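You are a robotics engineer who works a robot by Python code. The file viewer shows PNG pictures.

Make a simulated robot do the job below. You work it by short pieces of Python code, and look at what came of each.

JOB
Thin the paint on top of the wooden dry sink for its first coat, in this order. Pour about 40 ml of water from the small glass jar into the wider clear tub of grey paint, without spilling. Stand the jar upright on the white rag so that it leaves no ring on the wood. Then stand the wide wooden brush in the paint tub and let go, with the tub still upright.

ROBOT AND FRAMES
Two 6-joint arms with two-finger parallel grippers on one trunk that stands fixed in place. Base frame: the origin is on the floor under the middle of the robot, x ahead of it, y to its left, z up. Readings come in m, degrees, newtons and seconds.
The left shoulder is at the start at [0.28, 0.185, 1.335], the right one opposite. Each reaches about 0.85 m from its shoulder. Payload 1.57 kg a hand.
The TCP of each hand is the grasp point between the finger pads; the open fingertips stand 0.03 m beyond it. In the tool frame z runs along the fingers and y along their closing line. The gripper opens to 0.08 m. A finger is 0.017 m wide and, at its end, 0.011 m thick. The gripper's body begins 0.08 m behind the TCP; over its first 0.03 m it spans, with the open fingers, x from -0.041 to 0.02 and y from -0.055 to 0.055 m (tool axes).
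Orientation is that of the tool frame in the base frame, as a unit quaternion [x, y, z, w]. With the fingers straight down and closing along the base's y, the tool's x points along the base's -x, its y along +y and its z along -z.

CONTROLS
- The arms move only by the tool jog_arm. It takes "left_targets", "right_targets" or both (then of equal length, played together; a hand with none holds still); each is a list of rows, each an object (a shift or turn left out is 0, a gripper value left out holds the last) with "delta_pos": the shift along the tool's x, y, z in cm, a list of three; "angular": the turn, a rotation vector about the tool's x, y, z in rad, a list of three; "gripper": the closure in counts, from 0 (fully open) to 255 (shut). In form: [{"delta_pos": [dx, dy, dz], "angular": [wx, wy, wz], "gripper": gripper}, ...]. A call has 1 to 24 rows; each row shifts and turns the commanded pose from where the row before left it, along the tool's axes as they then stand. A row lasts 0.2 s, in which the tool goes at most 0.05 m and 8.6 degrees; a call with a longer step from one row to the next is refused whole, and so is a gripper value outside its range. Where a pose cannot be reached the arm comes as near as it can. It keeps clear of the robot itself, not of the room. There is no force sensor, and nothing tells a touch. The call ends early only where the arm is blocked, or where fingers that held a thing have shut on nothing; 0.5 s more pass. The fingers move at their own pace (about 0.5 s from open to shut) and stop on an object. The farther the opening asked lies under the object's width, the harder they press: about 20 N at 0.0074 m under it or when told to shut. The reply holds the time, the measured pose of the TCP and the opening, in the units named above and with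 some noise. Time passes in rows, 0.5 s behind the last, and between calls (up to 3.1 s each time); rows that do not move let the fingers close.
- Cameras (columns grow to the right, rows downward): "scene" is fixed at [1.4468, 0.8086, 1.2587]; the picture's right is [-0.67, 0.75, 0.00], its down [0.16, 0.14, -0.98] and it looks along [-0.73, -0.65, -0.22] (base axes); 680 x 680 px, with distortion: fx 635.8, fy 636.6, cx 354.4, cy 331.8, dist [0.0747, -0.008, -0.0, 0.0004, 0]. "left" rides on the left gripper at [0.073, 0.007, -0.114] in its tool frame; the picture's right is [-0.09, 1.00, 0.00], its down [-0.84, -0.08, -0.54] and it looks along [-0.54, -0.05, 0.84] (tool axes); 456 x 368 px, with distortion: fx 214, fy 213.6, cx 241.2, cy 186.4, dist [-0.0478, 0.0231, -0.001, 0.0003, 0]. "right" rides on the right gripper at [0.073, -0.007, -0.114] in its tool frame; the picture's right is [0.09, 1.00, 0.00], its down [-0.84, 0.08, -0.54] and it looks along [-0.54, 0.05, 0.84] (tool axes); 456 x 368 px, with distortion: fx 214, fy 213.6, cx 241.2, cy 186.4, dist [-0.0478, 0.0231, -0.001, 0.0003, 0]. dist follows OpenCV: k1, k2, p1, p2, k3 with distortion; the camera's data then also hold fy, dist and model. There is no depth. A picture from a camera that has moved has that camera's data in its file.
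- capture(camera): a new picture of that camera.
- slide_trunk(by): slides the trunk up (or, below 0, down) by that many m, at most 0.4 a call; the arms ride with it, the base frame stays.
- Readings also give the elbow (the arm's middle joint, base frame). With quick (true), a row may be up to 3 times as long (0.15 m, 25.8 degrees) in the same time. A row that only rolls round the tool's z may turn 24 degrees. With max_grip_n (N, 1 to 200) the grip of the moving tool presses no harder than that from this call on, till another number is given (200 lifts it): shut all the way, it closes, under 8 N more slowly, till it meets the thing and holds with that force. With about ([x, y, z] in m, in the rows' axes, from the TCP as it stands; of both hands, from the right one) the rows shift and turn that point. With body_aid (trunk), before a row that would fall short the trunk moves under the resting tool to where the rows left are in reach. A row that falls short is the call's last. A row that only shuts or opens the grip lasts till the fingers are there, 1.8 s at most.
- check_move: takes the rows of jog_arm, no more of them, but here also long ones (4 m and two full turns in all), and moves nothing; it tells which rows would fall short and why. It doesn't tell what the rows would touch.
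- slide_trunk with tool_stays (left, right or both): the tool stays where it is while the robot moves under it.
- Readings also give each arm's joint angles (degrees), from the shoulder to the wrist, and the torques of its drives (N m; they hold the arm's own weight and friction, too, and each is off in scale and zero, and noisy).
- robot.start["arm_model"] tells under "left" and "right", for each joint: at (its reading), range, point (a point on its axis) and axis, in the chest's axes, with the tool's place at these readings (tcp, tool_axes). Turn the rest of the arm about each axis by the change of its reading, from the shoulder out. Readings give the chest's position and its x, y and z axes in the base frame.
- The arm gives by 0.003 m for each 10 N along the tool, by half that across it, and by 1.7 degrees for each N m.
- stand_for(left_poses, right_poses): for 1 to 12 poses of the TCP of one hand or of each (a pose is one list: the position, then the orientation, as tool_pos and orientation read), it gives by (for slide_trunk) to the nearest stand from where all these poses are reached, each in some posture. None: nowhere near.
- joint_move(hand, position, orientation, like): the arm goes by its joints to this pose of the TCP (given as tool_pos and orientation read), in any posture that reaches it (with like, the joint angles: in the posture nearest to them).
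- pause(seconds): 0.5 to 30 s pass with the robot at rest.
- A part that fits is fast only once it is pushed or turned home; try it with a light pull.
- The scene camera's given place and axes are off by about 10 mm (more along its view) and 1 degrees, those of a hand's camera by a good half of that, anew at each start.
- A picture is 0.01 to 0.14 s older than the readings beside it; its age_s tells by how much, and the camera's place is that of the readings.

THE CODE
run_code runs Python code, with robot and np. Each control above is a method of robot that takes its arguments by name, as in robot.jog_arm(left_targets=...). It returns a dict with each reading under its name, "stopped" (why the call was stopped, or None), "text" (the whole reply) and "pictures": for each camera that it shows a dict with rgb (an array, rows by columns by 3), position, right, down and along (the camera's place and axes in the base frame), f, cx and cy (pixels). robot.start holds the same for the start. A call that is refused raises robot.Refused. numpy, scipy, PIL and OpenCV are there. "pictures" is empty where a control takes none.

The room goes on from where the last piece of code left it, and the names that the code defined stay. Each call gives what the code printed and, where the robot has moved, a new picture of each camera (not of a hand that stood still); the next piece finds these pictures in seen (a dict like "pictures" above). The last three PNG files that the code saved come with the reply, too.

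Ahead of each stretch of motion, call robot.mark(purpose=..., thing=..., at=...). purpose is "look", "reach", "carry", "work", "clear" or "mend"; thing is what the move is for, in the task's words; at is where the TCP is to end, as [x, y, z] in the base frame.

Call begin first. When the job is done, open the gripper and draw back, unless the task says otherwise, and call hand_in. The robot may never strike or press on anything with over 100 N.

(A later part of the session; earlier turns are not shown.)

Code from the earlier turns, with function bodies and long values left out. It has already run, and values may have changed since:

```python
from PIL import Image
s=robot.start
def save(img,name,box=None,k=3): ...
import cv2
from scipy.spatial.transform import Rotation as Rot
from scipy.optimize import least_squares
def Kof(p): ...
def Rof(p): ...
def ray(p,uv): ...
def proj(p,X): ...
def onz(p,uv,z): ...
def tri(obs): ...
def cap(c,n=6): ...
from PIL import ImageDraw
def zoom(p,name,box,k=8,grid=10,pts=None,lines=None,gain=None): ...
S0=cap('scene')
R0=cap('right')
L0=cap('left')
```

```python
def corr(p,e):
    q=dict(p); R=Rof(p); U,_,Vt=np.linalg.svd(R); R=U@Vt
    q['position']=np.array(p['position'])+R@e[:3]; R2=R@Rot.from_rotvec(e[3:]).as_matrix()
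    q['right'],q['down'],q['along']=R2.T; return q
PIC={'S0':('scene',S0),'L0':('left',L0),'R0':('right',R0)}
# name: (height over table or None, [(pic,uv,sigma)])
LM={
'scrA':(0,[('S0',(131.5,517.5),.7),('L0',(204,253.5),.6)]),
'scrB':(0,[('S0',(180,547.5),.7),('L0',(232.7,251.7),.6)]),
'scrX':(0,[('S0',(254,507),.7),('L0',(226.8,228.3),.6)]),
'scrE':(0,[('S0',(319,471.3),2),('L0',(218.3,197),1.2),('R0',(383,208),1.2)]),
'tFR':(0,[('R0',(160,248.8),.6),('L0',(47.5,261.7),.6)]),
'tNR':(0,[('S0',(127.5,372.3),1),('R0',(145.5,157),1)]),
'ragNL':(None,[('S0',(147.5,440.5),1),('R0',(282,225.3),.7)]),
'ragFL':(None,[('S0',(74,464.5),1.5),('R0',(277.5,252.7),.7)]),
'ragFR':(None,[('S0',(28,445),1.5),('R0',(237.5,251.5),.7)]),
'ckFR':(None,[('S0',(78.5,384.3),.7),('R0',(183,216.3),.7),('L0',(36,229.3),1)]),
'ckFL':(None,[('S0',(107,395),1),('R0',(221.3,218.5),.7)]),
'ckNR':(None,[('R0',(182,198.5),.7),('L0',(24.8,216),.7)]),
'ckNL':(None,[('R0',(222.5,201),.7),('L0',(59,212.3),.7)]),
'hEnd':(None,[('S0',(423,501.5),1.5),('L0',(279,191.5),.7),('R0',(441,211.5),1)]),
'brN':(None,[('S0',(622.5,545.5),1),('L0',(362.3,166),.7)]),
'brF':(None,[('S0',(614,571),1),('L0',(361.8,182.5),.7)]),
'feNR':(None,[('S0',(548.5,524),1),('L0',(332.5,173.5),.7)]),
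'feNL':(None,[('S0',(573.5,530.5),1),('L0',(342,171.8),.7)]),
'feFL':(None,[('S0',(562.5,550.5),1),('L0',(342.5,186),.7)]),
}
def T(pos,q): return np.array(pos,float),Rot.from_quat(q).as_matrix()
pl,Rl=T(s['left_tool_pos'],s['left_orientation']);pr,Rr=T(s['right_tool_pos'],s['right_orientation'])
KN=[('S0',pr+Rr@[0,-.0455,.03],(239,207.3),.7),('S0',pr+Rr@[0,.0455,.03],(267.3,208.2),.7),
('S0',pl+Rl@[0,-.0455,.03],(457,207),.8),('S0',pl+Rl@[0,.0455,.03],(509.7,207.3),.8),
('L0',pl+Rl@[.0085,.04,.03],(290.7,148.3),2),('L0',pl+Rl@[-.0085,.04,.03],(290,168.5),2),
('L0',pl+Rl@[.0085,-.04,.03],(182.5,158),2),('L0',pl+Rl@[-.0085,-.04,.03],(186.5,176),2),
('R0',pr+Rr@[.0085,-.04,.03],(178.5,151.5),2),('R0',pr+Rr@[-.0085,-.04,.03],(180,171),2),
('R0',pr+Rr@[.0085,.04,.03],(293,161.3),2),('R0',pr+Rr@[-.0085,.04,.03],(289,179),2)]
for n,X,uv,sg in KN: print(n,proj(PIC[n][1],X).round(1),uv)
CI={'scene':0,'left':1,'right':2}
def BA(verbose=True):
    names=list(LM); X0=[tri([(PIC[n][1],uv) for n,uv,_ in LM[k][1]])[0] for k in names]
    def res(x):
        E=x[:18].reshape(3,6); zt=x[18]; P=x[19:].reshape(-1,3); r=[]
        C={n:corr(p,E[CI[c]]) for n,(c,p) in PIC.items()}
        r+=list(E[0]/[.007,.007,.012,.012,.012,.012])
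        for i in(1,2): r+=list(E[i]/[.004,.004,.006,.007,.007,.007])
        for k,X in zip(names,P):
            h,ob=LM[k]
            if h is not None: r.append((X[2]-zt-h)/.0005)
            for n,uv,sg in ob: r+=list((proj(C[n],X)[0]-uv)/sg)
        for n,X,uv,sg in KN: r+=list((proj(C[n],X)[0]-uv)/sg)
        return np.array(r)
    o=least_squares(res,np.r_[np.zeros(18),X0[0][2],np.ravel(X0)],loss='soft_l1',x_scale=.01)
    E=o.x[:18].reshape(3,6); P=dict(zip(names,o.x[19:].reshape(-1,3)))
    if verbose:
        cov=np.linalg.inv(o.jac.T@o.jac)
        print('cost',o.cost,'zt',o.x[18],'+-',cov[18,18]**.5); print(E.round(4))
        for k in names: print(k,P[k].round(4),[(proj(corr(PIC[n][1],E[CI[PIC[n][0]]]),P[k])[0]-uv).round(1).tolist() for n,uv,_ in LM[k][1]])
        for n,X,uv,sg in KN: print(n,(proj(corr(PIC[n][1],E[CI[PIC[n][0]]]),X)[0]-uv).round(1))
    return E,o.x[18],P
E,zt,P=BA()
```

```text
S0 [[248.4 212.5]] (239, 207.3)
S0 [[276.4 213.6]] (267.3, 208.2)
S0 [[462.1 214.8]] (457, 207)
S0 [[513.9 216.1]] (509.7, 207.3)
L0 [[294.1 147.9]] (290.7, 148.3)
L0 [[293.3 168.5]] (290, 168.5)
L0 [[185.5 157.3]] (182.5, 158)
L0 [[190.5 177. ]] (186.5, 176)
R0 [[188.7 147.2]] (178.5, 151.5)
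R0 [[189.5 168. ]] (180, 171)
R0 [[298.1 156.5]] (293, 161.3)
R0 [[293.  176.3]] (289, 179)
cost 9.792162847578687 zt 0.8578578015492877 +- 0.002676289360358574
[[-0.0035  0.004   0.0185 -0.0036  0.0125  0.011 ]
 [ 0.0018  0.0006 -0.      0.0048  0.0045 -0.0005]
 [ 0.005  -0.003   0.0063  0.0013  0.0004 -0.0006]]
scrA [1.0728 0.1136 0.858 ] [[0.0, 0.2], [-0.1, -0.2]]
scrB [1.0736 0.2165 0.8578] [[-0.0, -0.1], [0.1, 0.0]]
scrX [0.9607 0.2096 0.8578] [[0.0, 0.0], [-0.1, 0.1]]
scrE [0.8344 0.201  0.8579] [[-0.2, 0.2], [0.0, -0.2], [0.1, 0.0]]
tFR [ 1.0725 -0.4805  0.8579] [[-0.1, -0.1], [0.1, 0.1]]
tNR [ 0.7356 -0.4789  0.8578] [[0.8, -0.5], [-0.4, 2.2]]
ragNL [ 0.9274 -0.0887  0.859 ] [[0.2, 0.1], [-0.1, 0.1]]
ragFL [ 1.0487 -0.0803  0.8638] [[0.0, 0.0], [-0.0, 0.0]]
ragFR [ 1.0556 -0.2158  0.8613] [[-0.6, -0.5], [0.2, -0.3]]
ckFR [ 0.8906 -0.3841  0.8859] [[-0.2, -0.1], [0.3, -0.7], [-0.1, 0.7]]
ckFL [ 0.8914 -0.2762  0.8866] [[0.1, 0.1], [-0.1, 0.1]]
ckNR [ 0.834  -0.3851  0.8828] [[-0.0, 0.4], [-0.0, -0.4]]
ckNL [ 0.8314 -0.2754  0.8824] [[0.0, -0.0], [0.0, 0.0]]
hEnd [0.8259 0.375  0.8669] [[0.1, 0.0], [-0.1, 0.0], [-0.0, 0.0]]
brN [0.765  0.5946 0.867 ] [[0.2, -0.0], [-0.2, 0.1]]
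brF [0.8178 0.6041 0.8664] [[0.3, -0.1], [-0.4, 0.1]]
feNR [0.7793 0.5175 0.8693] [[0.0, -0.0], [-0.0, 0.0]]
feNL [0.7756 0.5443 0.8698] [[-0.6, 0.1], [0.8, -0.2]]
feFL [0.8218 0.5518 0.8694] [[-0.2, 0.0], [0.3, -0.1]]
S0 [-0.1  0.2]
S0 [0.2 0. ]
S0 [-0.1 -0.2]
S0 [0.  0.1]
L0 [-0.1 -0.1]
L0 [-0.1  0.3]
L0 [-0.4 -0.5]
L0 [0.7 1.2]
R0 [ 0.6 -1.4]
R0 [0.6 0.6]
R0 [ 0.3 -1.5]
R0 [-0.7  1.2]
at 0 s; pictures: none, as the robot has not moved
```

```python
S=corr(S0,E[0]);L=corr(L0,E[1]);R=corr(R0,E[2])
print('jar rim',tri([(S,(144.3,351.3)),(L,(67,238.7)),(R,(249.5,232))]))
print('water',tri([(S,(147.3,391.5)),(L,(83.5,220.3)),(R,(248.7,214))]))
def circ(c,r,n=180):
    t=np.linspace(0,2*np.pi,n); return np.c_[c[0]+r*np.cos(t),c[1]+r*np.sin(t),np.full(n,c[2])]
def dcirc(p,c,r,uvs):
    q=proj(p,circ(c,r,1440)); 
    return [cv2.pointPolygonTest(q.astype(np.float32),(float(u),float(v)),True) for u,v in uvs]
# tub: rim centre line, bottom outline, paint level
def rt(x):
    cx,cy,h,r1,r0,hp=x
    r=dcirc(S,(cx,cy,zt+h),r1,[(176.7,360.3),(256,355.7),(205,367.8),(220,367.3),(240,364.2),(225,347.7),(200,350.6),(185,355),(245,349.5),(250,361)])
    r+=dcirc(L,(cx,cy,zt+h),r1,[(160.5,237.3),(170,245),(173.5,253),(170,261),(163,264.3),(150,264.5)])
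    r+=dcirc(S,(cx,cy,zt),r0,[(192,455),(200,460.5),(213,462.3),(230,460.7),(243,456.5),(251,449.5)])
    r+=dcirc(L,(cx,cy,zt),r0,[(175,204.5),(179.5,209),(181.3,214)])
    r+=dcirc(S,(cx,cy,zt+hp),r0+(r1-.002-r0)*hp/h,[(200,439.8),(212,440.4),(230,438.7),(243,434.5)])
    return r
o=least_squares(rt,[.89,.05,.14,.06,.045,.03],diff_step=1e-3);print('tub',o.x,np.round(o.fun,1));tub=o.x
def rj(x):
    cx,cy,h,r1,r0,hw,rw=x
    r=dcirc(S,(cx,cy,zt+hw),rw,[(131,393.3),(163.8,390.5),(140,396.3),(152,395.3),(140,388.2),(152,386.7),(160,387.7)])
    r+=dcirc(R,(cx,cy,zt+hw),rw,[(239.7,213.5),(257.8,214),(248.5,221.2),(248.5,206.8)])
    r+=dcirc(L,(cx,cy,zt+hw),rw,[(73.8,218.5),(87,227.3),(80,225.5),(93,224)])
    r+=dcirc(S,(cx,cy,zt),r0,[(133,414.5),(143,417),(155,416),(164.3,411.7)])
    r+=dcirc(R,(cx,cy,zt),r0,[(248.5,197.7),(242,200.3),(255.5,200.7)])
    r+=dcirc(L,(cx,cy,zt),r0,[(88,205.3),(95,207.5),(99.7,214)])
    r+=dcirc(L,(cx,cy,zt+h),r1,[(55,237),(60,244),(69,247),(77.5,242),(62,231.5)])
    r+=dcirc(S,(cx,cy,zt+h),r1,[(127.6,352),(140,347.3),(151,346.2),(160.5,349)])
    return r
o=least_squares(rj,[.86,-.2,.1,.028,.028,.035,.026],diff_step=1e-3);print('jar',o.x,np.round(o.fun,1));jar=o.x
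Ls=[circ((*tub[:2],zt),tub[4]),circ((*tub[:2],zt+tub[2]),tub[3]),circ((*jar[:2],zt),jar[4]),circ((*jar[:2],zt+jar[2]),jar[3]),circ((*jar[:2],zt+jar[5]),jar[6])]
zoom(S,'a.png',(110,335,270,475),8,lines=[proj(S,l) for l in Ls])
zoom(S,'b.png',(120,340,175,425),14,gain=2.5,grid=5)
zoom(L,'c.png',(48,198,108,252),16,gain=2,grid=5)
```

```text
jar rim (array([ 0.85506872, -0.20125069,  0.97138051]), [0.001958379998030207, 0.0018211183721971213, 0.0015834095037949058])
water (array([ 0.8559196 , -0.20107707,  0.89896935]), [0.0007392081882754021, 0.0014370712072031692, 0.0008724819924600947])
tub [0.87718375 0.03520111 0.14871607 0.05750316 0.04338214 0.03624987] [ 0.2 -0.1  0.2  0.2  0.2 -0.3  0.5  1.  -0.1  0.1 -0.1  0.1 -0.4 -0.7
 -0.5 -0.1 -0.6  0.4  0.6  0.7  0.5 -0.6  0.4  0.2 -0.2 -0.5  0.1  0.1
  0.3]
jar [ 0.85591473 -0.20100012  0.11621512  0.0280699   0.02521898  0.04180126
  0.0265875 ] [-0.4 -0.7 -0.   0.1 -0.3 -0.3 -0.1  0.5  0.8 -0.   0.5  0.4  0.2  0.4
 -0.5 -1.3  1.8  1.5 -0.5  0.2  0.3  0.3 -0.1  0.   0.   0.9 -0.1 -0.1
 -0.5 -0.6  0.5 -0.5 -0.9  0.1]
at 0 s; pictures: a.png, b.png, c.png
```

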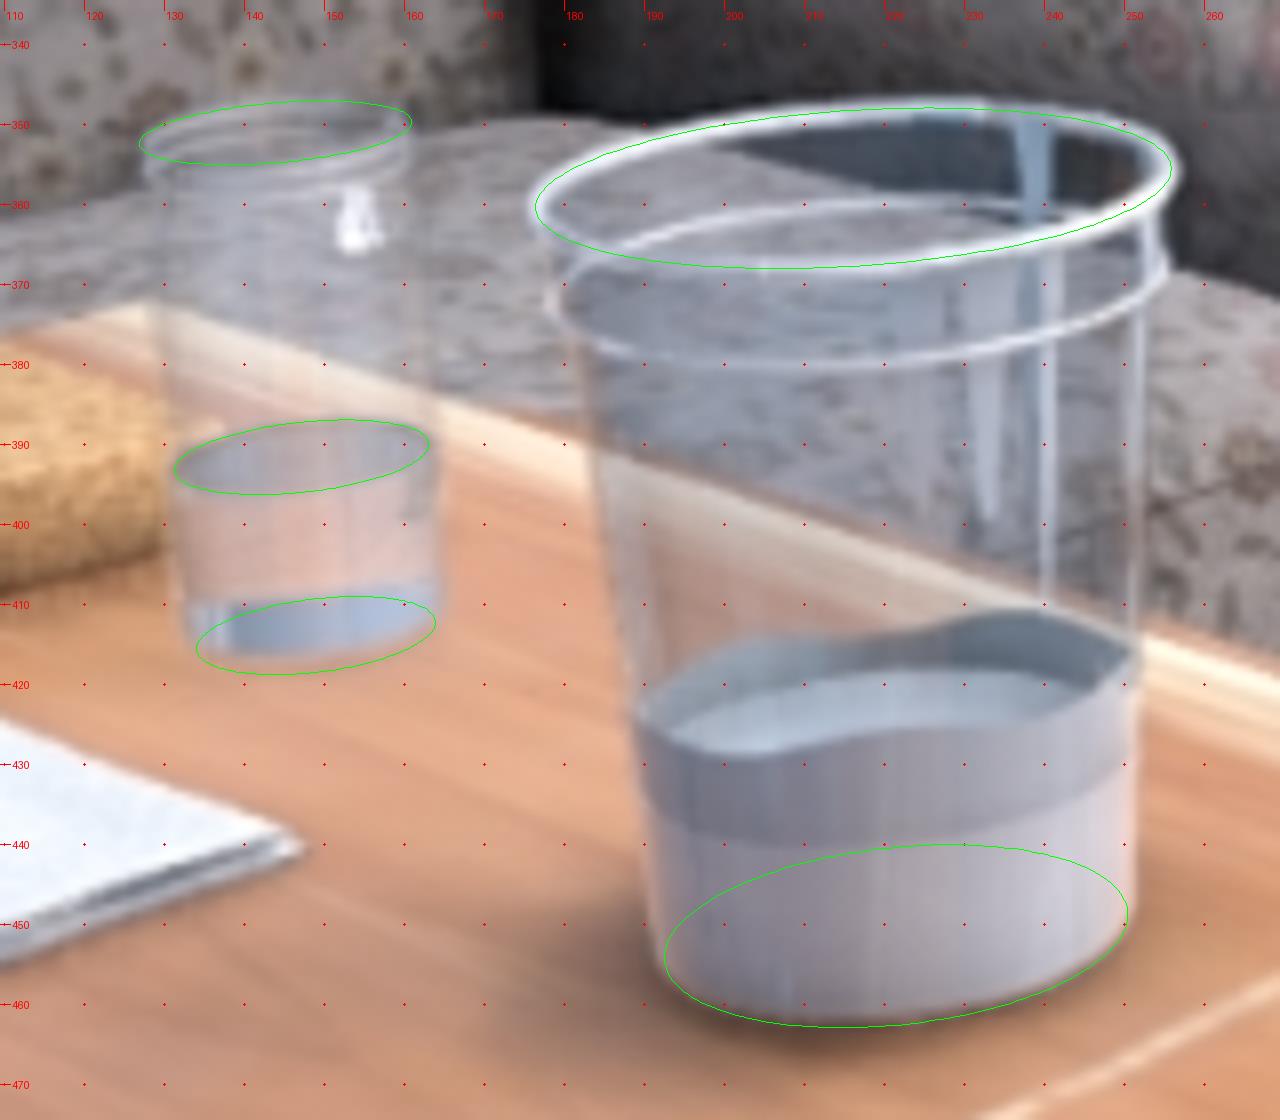

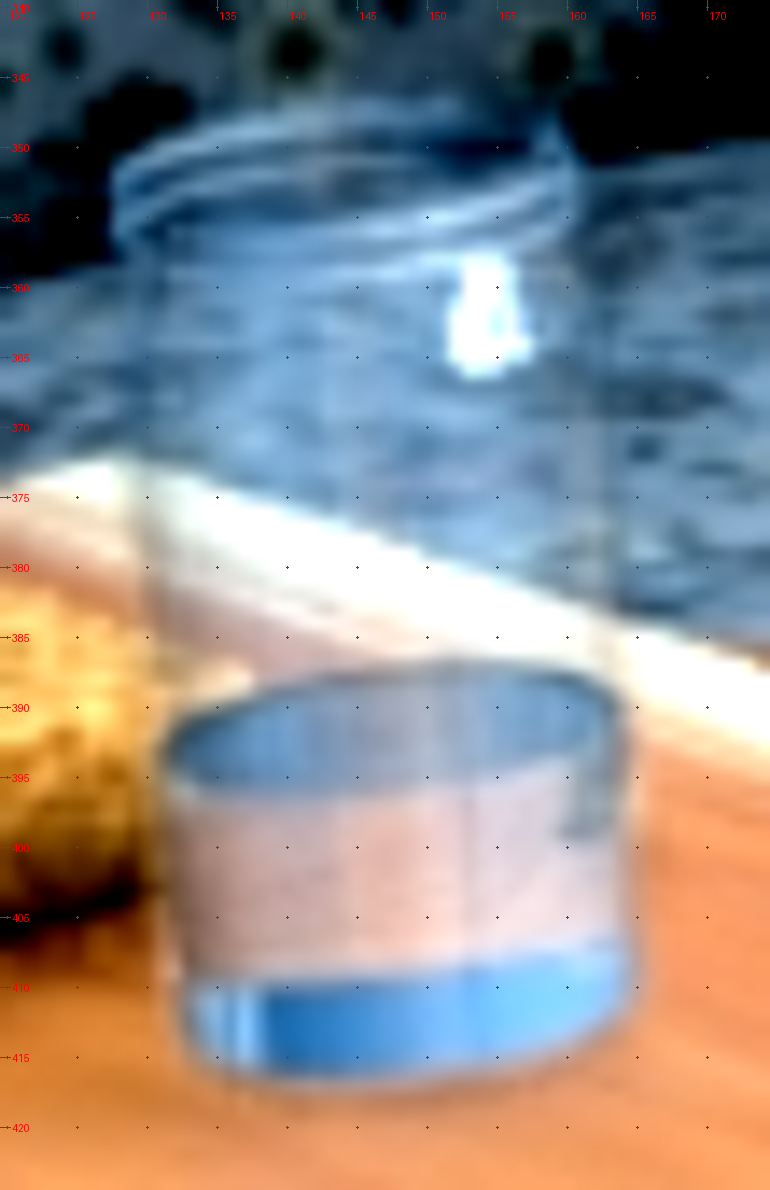

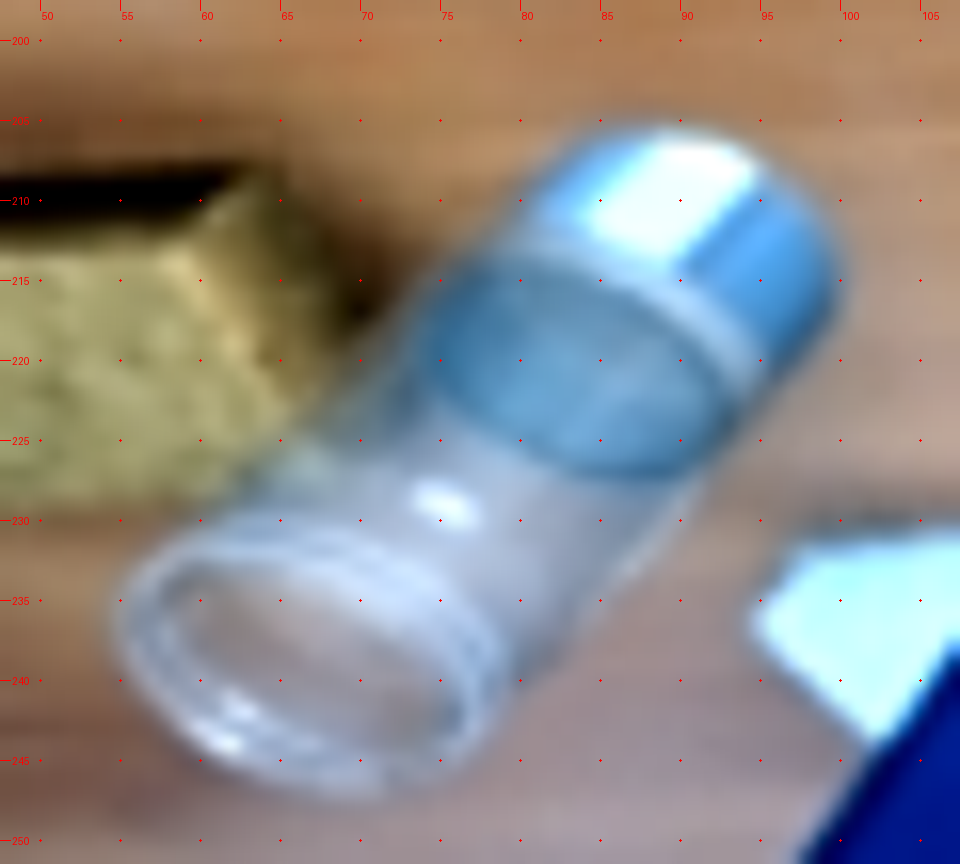

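```python
AM=s['arm_model']; chest=np.array(s['chest position'])
def FK(h,q,ch=None):
    m=AM[h]; Rt=np.eye(3); t=np.zeros(3)
    for i in range(7):
        if i==2: continue
        a=np.array(m['axis'][i]);a/=np.linalg.norm(a); p=np.array(m['point'][i])
        Ri=Rot.from_rotvec(a*np.radians(q[i]-m['at'][i])).as_matrix()
        t=t+Rt@(p-Ri@p); Rt=Rt@Ri
    return (chest if ch is None else ch)+t+Rt@np.array(m['tcp']),Rt@np.array(m['tool_axes']).T
def IK(h,p,Rm,q0,ch=None):
    idx=[0,1,3,4,5,6]
    def f(x):
        q=np.zeros(7);q[idx]=x;a,b=FK(h,q,ch)
        return np.r_[(a-p)*100,Rot.from_matrix(b.T@Rm).as_rotvec()*20]
    rg=np.array(AM[h]['range'])[idx]
    o=least_squares(f,np.clip(np.array(q0,float)[idx],rg[:,0]+.1,rg[:,1]-.1),bounds=(rg[:,0],rg[:,1]))
    q=np.zeros(7);q[idx]=o.x; return q,float(np.linalg.norm(o.fun))
def Rz(a): return Rot.from_euler('z',a,degrees=True).as_matrix()
def Ry(a): return Rot.from_euler('y',a,degrees=True).as_matrix()
def Rx(a): return Rot.from_euler('x',a,degrees=True).as_matrix()
DOWN=np.diag([-1.,1,-1])
def Rhand(yaw,pitch,roll=0): return Rz(yaw)@Ry(-(90-pitch))@DOWN@Rz(roll)
print(Rhand(0,30).round(2))
J=np.array([jar[0],jar[1],zt]); TUB=np.array([tub[0],tub[1],zt])
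ragc=np.mean([P['ragNL'],P['ragFR']],0);print('rag',ragc, onz(S,(97.5,413.5),zt+.02),onz(S,(97.5,413.5),zt+.01))
for dz in(0,-.15,-.22):
    ch=chest+[0,0,dz];print('dz',dz)
    q=[0,40,0,90,0,-50,0]
    for n,p,Rm in[('grasp',J+[0,0,.062],Rhand(0,30)),('lift',J+[0.01,0.06,.15],Rhand(0,30,-10)),('mid',np.array([.9,-.05,1.03]),Rhand(0,30,-50)),('pour',np.array([.91,-.04,1.045]),Rhand(0,30,-93)),('rag',np.array([.99,-.152,.93]),Rhand(0,30))]:
        q,e=IK('right',p,Rm,q,ch);print(n,q.round(0),round(e,3),(Rm@Rhand(0,30).T@[0,0,1]).round(2))
    for al in(0,15,30):
        q=[20,60,0,60,0,20,60]
        Rg=Rz(9)@Rx(al)@Rz(-90)@DOWN
        pg=np.array([.82,.415,zt+.005])-.03*Rg[:,2]
        q,e=IK('left',pg,Rg,q,ch);print(' brush',al,q.round(0),round(e,3))
        for yaw in(9,45,80):
            Rf=Rz(yaw)@Rx(al-66)@Rz(-90)@DOWN
            pf=TUB+Rz(yaw)@[0,-.06,.175]-.03*Rf[:,2]
            q2,e=IK('left',pf,Rf,q,ch);print('    fin',yaw,q2.round(0),round(e,3))
print('shelf near edge',tri([(L,(357,100)),(S,(660,555))]))
print('door',tri([(L,(209.5,96)),(R,(338.5,103))]),tri([(L,(216,45)),(R,(322,51))]))
```

```text
[[-0.5   0.    0.87]
 [ 0.    1.    0.  ]
 [-0.87  0.   -0.5 ]]
rag [ 0.99152972 -0.15222551  0.86011806] [ 0.93936216 -0.22051347  0.8778578 ] [ 0.92603725 -0.24773108  0.8678578 ]
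dz 0
grasp [  3.  86.   0.  91.  -3. -57.   0.] 0.0 [-0.  0.  1.]
lift [ -6.  72.   0. 101.   7. -53. -11.] 0.0 [-0.01  0.15  0.99]
mid [-18.  71.   0.  91.  22. -43. -58.] 0.0 [-0.15  0.66  0.73]
pour [ -18.   70.    0.   89.   25.  -40. -103.] 0.0 [-0.46  0.86  0.21]
rag [ -4.  96.   0.  49.   7. -26.  -5.] 0.0 [-0.  0.  1.]
 brush 0 [  23.  104.    0.   13.   -0.   62. -104.] 0.126
    fin 9 [   2.   89.    0.   42.   76.   69. -127.] 0.0
    fin 45 [  1. 111.   0.   2.  78.  58. -98.] 8.089
    fin 80 [-25. 113.   0.   2. -87.  33.  93.] 12.923
 brush 15 [ 17.  97.   0.  30. -19.  52. -86.] 0.0
    fin 9 [  -1.   81.    0.   49.   63.   59. -119.] 0.0
    fin 45 [  -6.   69.    0.   80.  110.   31. -140.] 0.0
    fin 80 [-15.  66.   0.  87.  10. -24.  -6.] 0.0
 brush 30 [ 10. 104.   0.  21. -35.  60. -72.] 0.0
    fin 9 [  -6.   76.    0.   49.   45.   54. -102.] 0.0
    fin 45 [ -9.  67.   0.  70.  60.  23. -88.] 0.0
    fin 80 [-15.  65.   0.  75. -36.   5.  40.] 0.0
dz -0.15
grasp [  3.  61.   0. 111.  -3. -51.   0.] 0.0 [-0.  0.  1.]
lift [ -6.  47.   0. 114.   8. -41. -13.] 0.0 [-0.01  0.15  0.99]
mid [-18.  48.   0. 101.  29. -32. -67.] 0.0 [-0.15  0.66  0.73]
pour [ -18.   48.    0.   98.   34.  -29. -114.] 0.0 [-0.46  0.86  0.21]
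rag [ -4.  70.   0.  75.   7. -25.  -5.] 0.0 [-0.  0.  1.]
 brush 0 [  23.   73.    0.   51.   -0.   57. -104.] 0.0
    fin 9 [   2.   67.    0.   60.   74.   71. -122.] 0.0
    fin 45 [  -3.   52.    0.   93.  119.   44. -147.] 0.0
    fin 80 [-16.  49.   0. 102.   9. -37.  -5.] 0.0
 brush 15 [ 17.  71.   0.  57. -19.  52. -86.] 0.0
    fin 9 [  -1.   62.    0.   58.   58.   64. -109.] 0.0
    fin 45 [  -6.   49.    0.   86.   88.   29. -114.] 0.0
    fin 80 [-15.  46.   0.  93.  23. -10. -20.] 0.0
 brush 30 [ 10.  73.   0.  57. -37.  55. -68.] 0.0
    fin 9 [ -6.  61.   0.  52.  39.  64. -92.] 0.0
    fin 45 [ -9.  51.   0.  72.  39.  33. -64.] 0.0
    fin 80 [-15.  48.   0.  77.  -9.  19.  12.] 0.0
dz -0.22
grasp [  3.  49.   0. 116.  -3. -45.   1.] 0.0 [-0.  0.  1.]
lift [ -6.  36.   0. 115.  10. -32. -16.] 0.0 [-0.01  0.15  0.99]
mid [-18.  39.   0. 102.  39. -25. -77.] 0.0 [-0.15  0.66  0.73]
pour [ -18.   39.    0.   98.   46.  -22. -127.] 0.0 [-0.46  0.86  0.21]
rag [ -4.  61.   0.  80.   9. -21.  -6.] 0.0 [-0.  0.  1.]
 brush 0 [  23.   65.    0.   53.   -0.   62. -104.] 0.0
    fin 9 [   2.   59.    0.   61.   72.   73. -116.] 0.0
    fin 45 [  -3.   44.    0.   94.  111.   40. -136.] 0.0
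    fin 80 [-16.  40.   0. 102.  11. -28.  -7.] 0.0
 brush 15 [ 17.  63.   0.  59. -18.  57. -88.] 0.0
    fin 9 [  -1.   56.    0.   56.   55.   69. -101.] 0.0
    fin 45 [ -6.  42.   0.  84.  72.  31. -97.] 0.0
    fin 80 [-15.  38.   0.  91.  86.  -4. -83.] 0.0
 brush 30 [ 10.  65.   0.  61. -36.  59. -72.] 0.0
    fin 9 [ -6.  57.   0.  45.  37.  72. -85.] 0.0
    fin 45 [ -9.  45.   0.  67.  32.  41. -55.] 0.0
    fin 80 [-15.  43.   0.  73.  -6.  29.   9.] 0.0
shelf near edge (array([0.61308143, 0.592381  , 0.78400942]), [0.0022452868558702466, 0.0022452868558702657])
door (array([0.62418762, 0.15816171, 0.43687031]), [1.4155887670840018e-05, 1.4155887670993992e-05]) (array([0.43909374, 0.1720367 , 0.02295145]), [0.0014820445860543147, 0.0014820445860542716])
at 0 s; pictures: none, as the robot has not moved
```

```python
from scipy.spatial.transform import Slerp
from scipy.interpolate import CubicSpline, PchipInterpolator
ST={k:v for k,v in s.items() if k not in('pictures','text')}
def upd(r,show=True):
    for k,v in r.items():
        if k not in('pictures','text'): ST[k]=v
    if show: print(r['text'])
    return r
def cur(h): return T(ST[h+'_tool_pos'],ST[h+'_orientation'])
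def quat(Rm): return Rot.from_matrix(Rm).as_quat().tolist()
def rows_from(p0,R0_,poses,grip=None):
    rows=[]
    for i,(p,Rm) in enumerate(poses):
        d={'delta_pos':(R0_.T@(p-p0)*100).tolist(),'angular':Rot.from_matrix(R0_.T@Rm).as_rotvec().tolist()}
        if grip is not None: d['gripper']=int(grip[i] if hasattr(grip,'__len__') else grip)
        rows.append(d);p0,R0_=p,Rm
    return rows
def ease(n,a=.3):
    t=np.arange(1,n+1)/n; v=1/(1-a)
    return np.where(t<a,v*t*t/(2*a),np.where(t>1-a,1-v*(1-t)**2/(2*a),v*(t-a/2)))
def slerp(Ra,Rb,t): return Ra@Rot.from_rotvec(Rot.from_matrix(Ra.T@Rb).as_rotvec()*t).as_matrix()
def line(pa,Ra,pb,Rb,n): return [(pa+(pb-pa)*t,slerp(Ra,Rb,t)) for t in ease(n)]
def stats(rows): return 'n=%d max step %.1f cm %.1f deg'%(len(rows),max(np.linalg.norm(r['delta_pos']) for r in rows),np.degrees(max(np.linalg.norm(r['angular']) for r in rows)))
def go(h,poses,grip=None,show=True,**kw):
    rows=rows_from(*cur(h),poses,grip)
    return upd(robot.jog_arm(**{h+'_targets':rows},**kw),show)
RG=Rhand(0,30); HG=.062
PG=J+[0,0,HG]; PRE=PG-.085*RG[:,2]
ch=chest+[0,0,-.14]
qpre,e=IK('right',PRE,RG,[0,50,0,110,0,-50,0],ch);print(PRE,qpre,e)
q0=np.array(s['right_joint angles'])
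for t in np.linspace(0,1,11):
    p,Rm=FK('right',q0+(qpre-q0)*t,ch);print(p.round(3),(p+.03*Rm[:,2]).round(3),(p+Rm@[.073,0,-.114]).round(3))
```

```text
[ 0.78230257 -0.20100012  0.9623578 ] [ 3.10133446e+00  5.23723556e+01  0.00000000e+00  1.29400111e+02
 -3.06056067e+00 -6.17628117e+01 -1.13419839e-01] 4.819218253549645e-11
[ 0.552 -0.254  1.102] [ 0.552 -0.254  1.072] [ 0.479 -0.254  1.216]
[ 0.587 -0.258  1.081] [ 0.591 -0.258  1.051] [ 0.503 -0.255  1.187]
[ 0.621 -0.259  1.061] [ 0.627 -0.26   1.031] [ 0.527 -0.254  1.158]
[ 0.653 -0.258  1.043] [ 0.662 -0.259  1.014] [ 0.549 -0.251  1.129]
[ 0.682 -0.254  1.026] [ 0.694 -0.257  0.998] [ 0.569 -0.248  1.101]
[ 0.708 -0.249  1.011] [ 0.723 -0.251  0.985] [ 0.588 -0.243  1.073]
[ 0.731 -0.242  0.998] [ 0.748 -0.244  0.973] [ 0.605 -0.236  1.047]
[ 0.75  -0.234  0.986] [ 0.77  -0.235  0.964] [ 0.619 -0.229  1.022]
[ 0.765 -0.224  0.976] [ 0.787 -0.225  0.956] [ 0.631 -0.22   0.999]
[ 0.776 -0.213  0.968] [ 0.8   -0.213  0.951] [ 0.641 -0.211  0.976]
[ 0.782 -0.201  0.962] [ 0.808 -0.201  0.947] [ 0.647 -0.201  0.956]
at 0 s; pictures: none, as the robot has not moved
```

```python
robot.mark(purpose='reach',thing='small glass jar',at=PG.tolist())
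upd(robot.slide_trunk(by=-.14),False)
upd(robot.joint_move(hand='right',position=PRE.tolist(),orientation=quat(RG),like=qpre.tolist()))
R1=cap('right');S1=cap('scene');L1=cap('left'); ST1=dict(ST)
Rc=corr(R1,E[2])
zoom(Rc,'a.png',(0,0,456,368),3,grid=20,lines=[proj(Rc,l) for l in Ls])
```

```text
clock: 5.5
left_tool_pos: [0.555, 0.2897, 1.1107]
left_orientation: [0.0, 1.0, -0.001, -0.001]
left_width: 0.0801
left_joint angles: [20.8, 5.2, 0.0, 130.5, 0.0, 44.3, -20.9]
left_joint torques: [0.05, -8.77, -0.06, -5.9, 0.01, 0.04, 0.0]
left_elbow: [0.3423, 0.2054, 1.5187]
right_tool_pos: [0.7821, -0.2022, 0.9627]
right_orientation: [0.001, 0.865, 0.0, 0.502]
right_width: 0.0799
right_joint angles: [3.1, 52.5, 0.0, 129.5, -3.1, -62.1, 0.0]
right_joint torques: [-0.4, -17.1, -0.85, -1.66, 0.08, -1.2, 0.02]
right_elbow: [0.5591, -0.201, 1.3705]
trunk travel left (down, up): [-0.79, 0.2]
chest position: [0.28, 0.0002, 1.1956]
chest axes: [[1.0, 0.0, -0.0001], [0.0, 1.0, 0.0], [0.0001, 0.0, 1.0]]
at 5 s; pictures: scene, right, left, a.png
```

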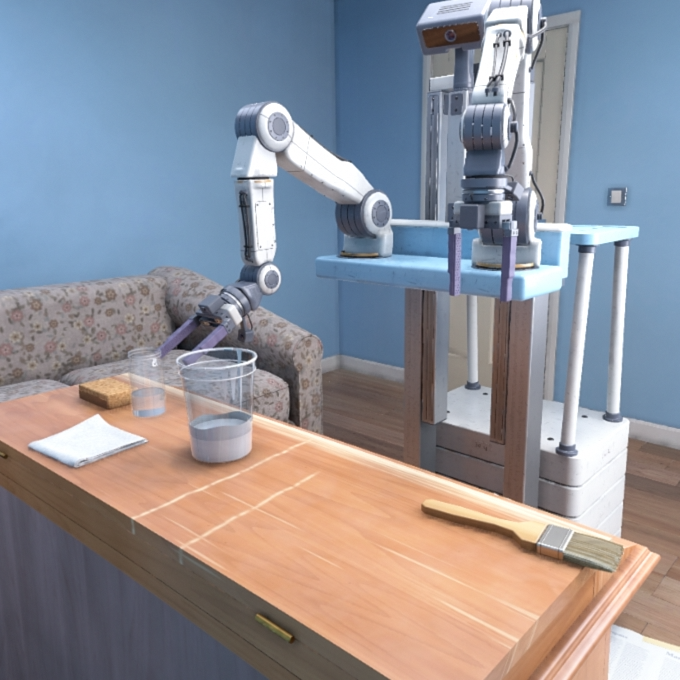

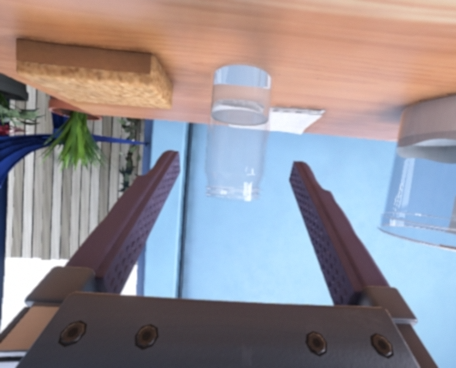

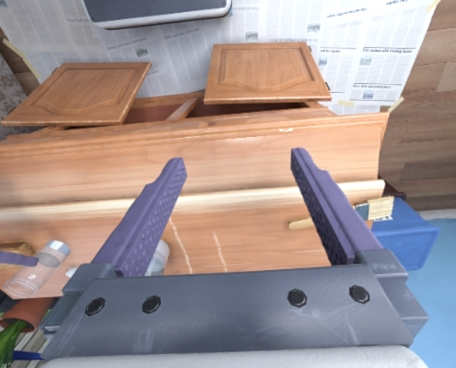

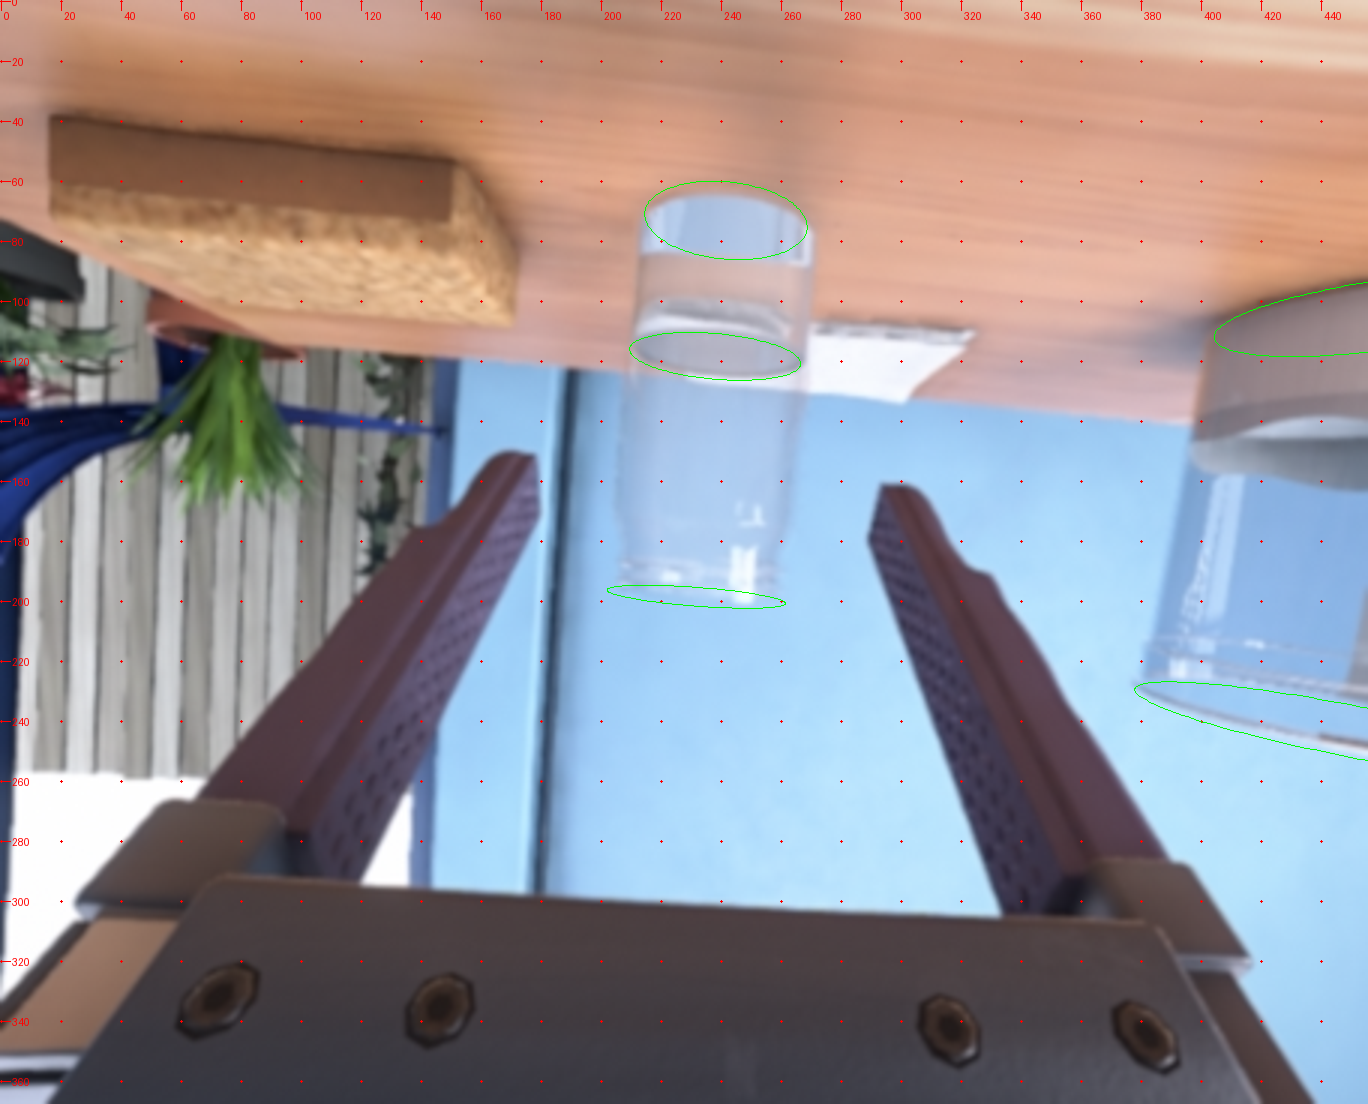

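```python
R1=cap('right',12);Rc=corr(R1,E[2])
zoom(Rc,'a.png',(190,50,335,210),8,gain=2)
zoom(S1,'b.png',(120,290,270,390),8)
zoom(L1,'c.png',(275,175,405,245),10)
zoom(Rc,'d.png',(0,25,190,125),7)
zoom(S1,'e.png',(440,260,530,310),10)
zoom(L1,'f.png',(140,205,240,285),10)
```

```text
at 5 s; pictures: d.png, e.png, f.png
```

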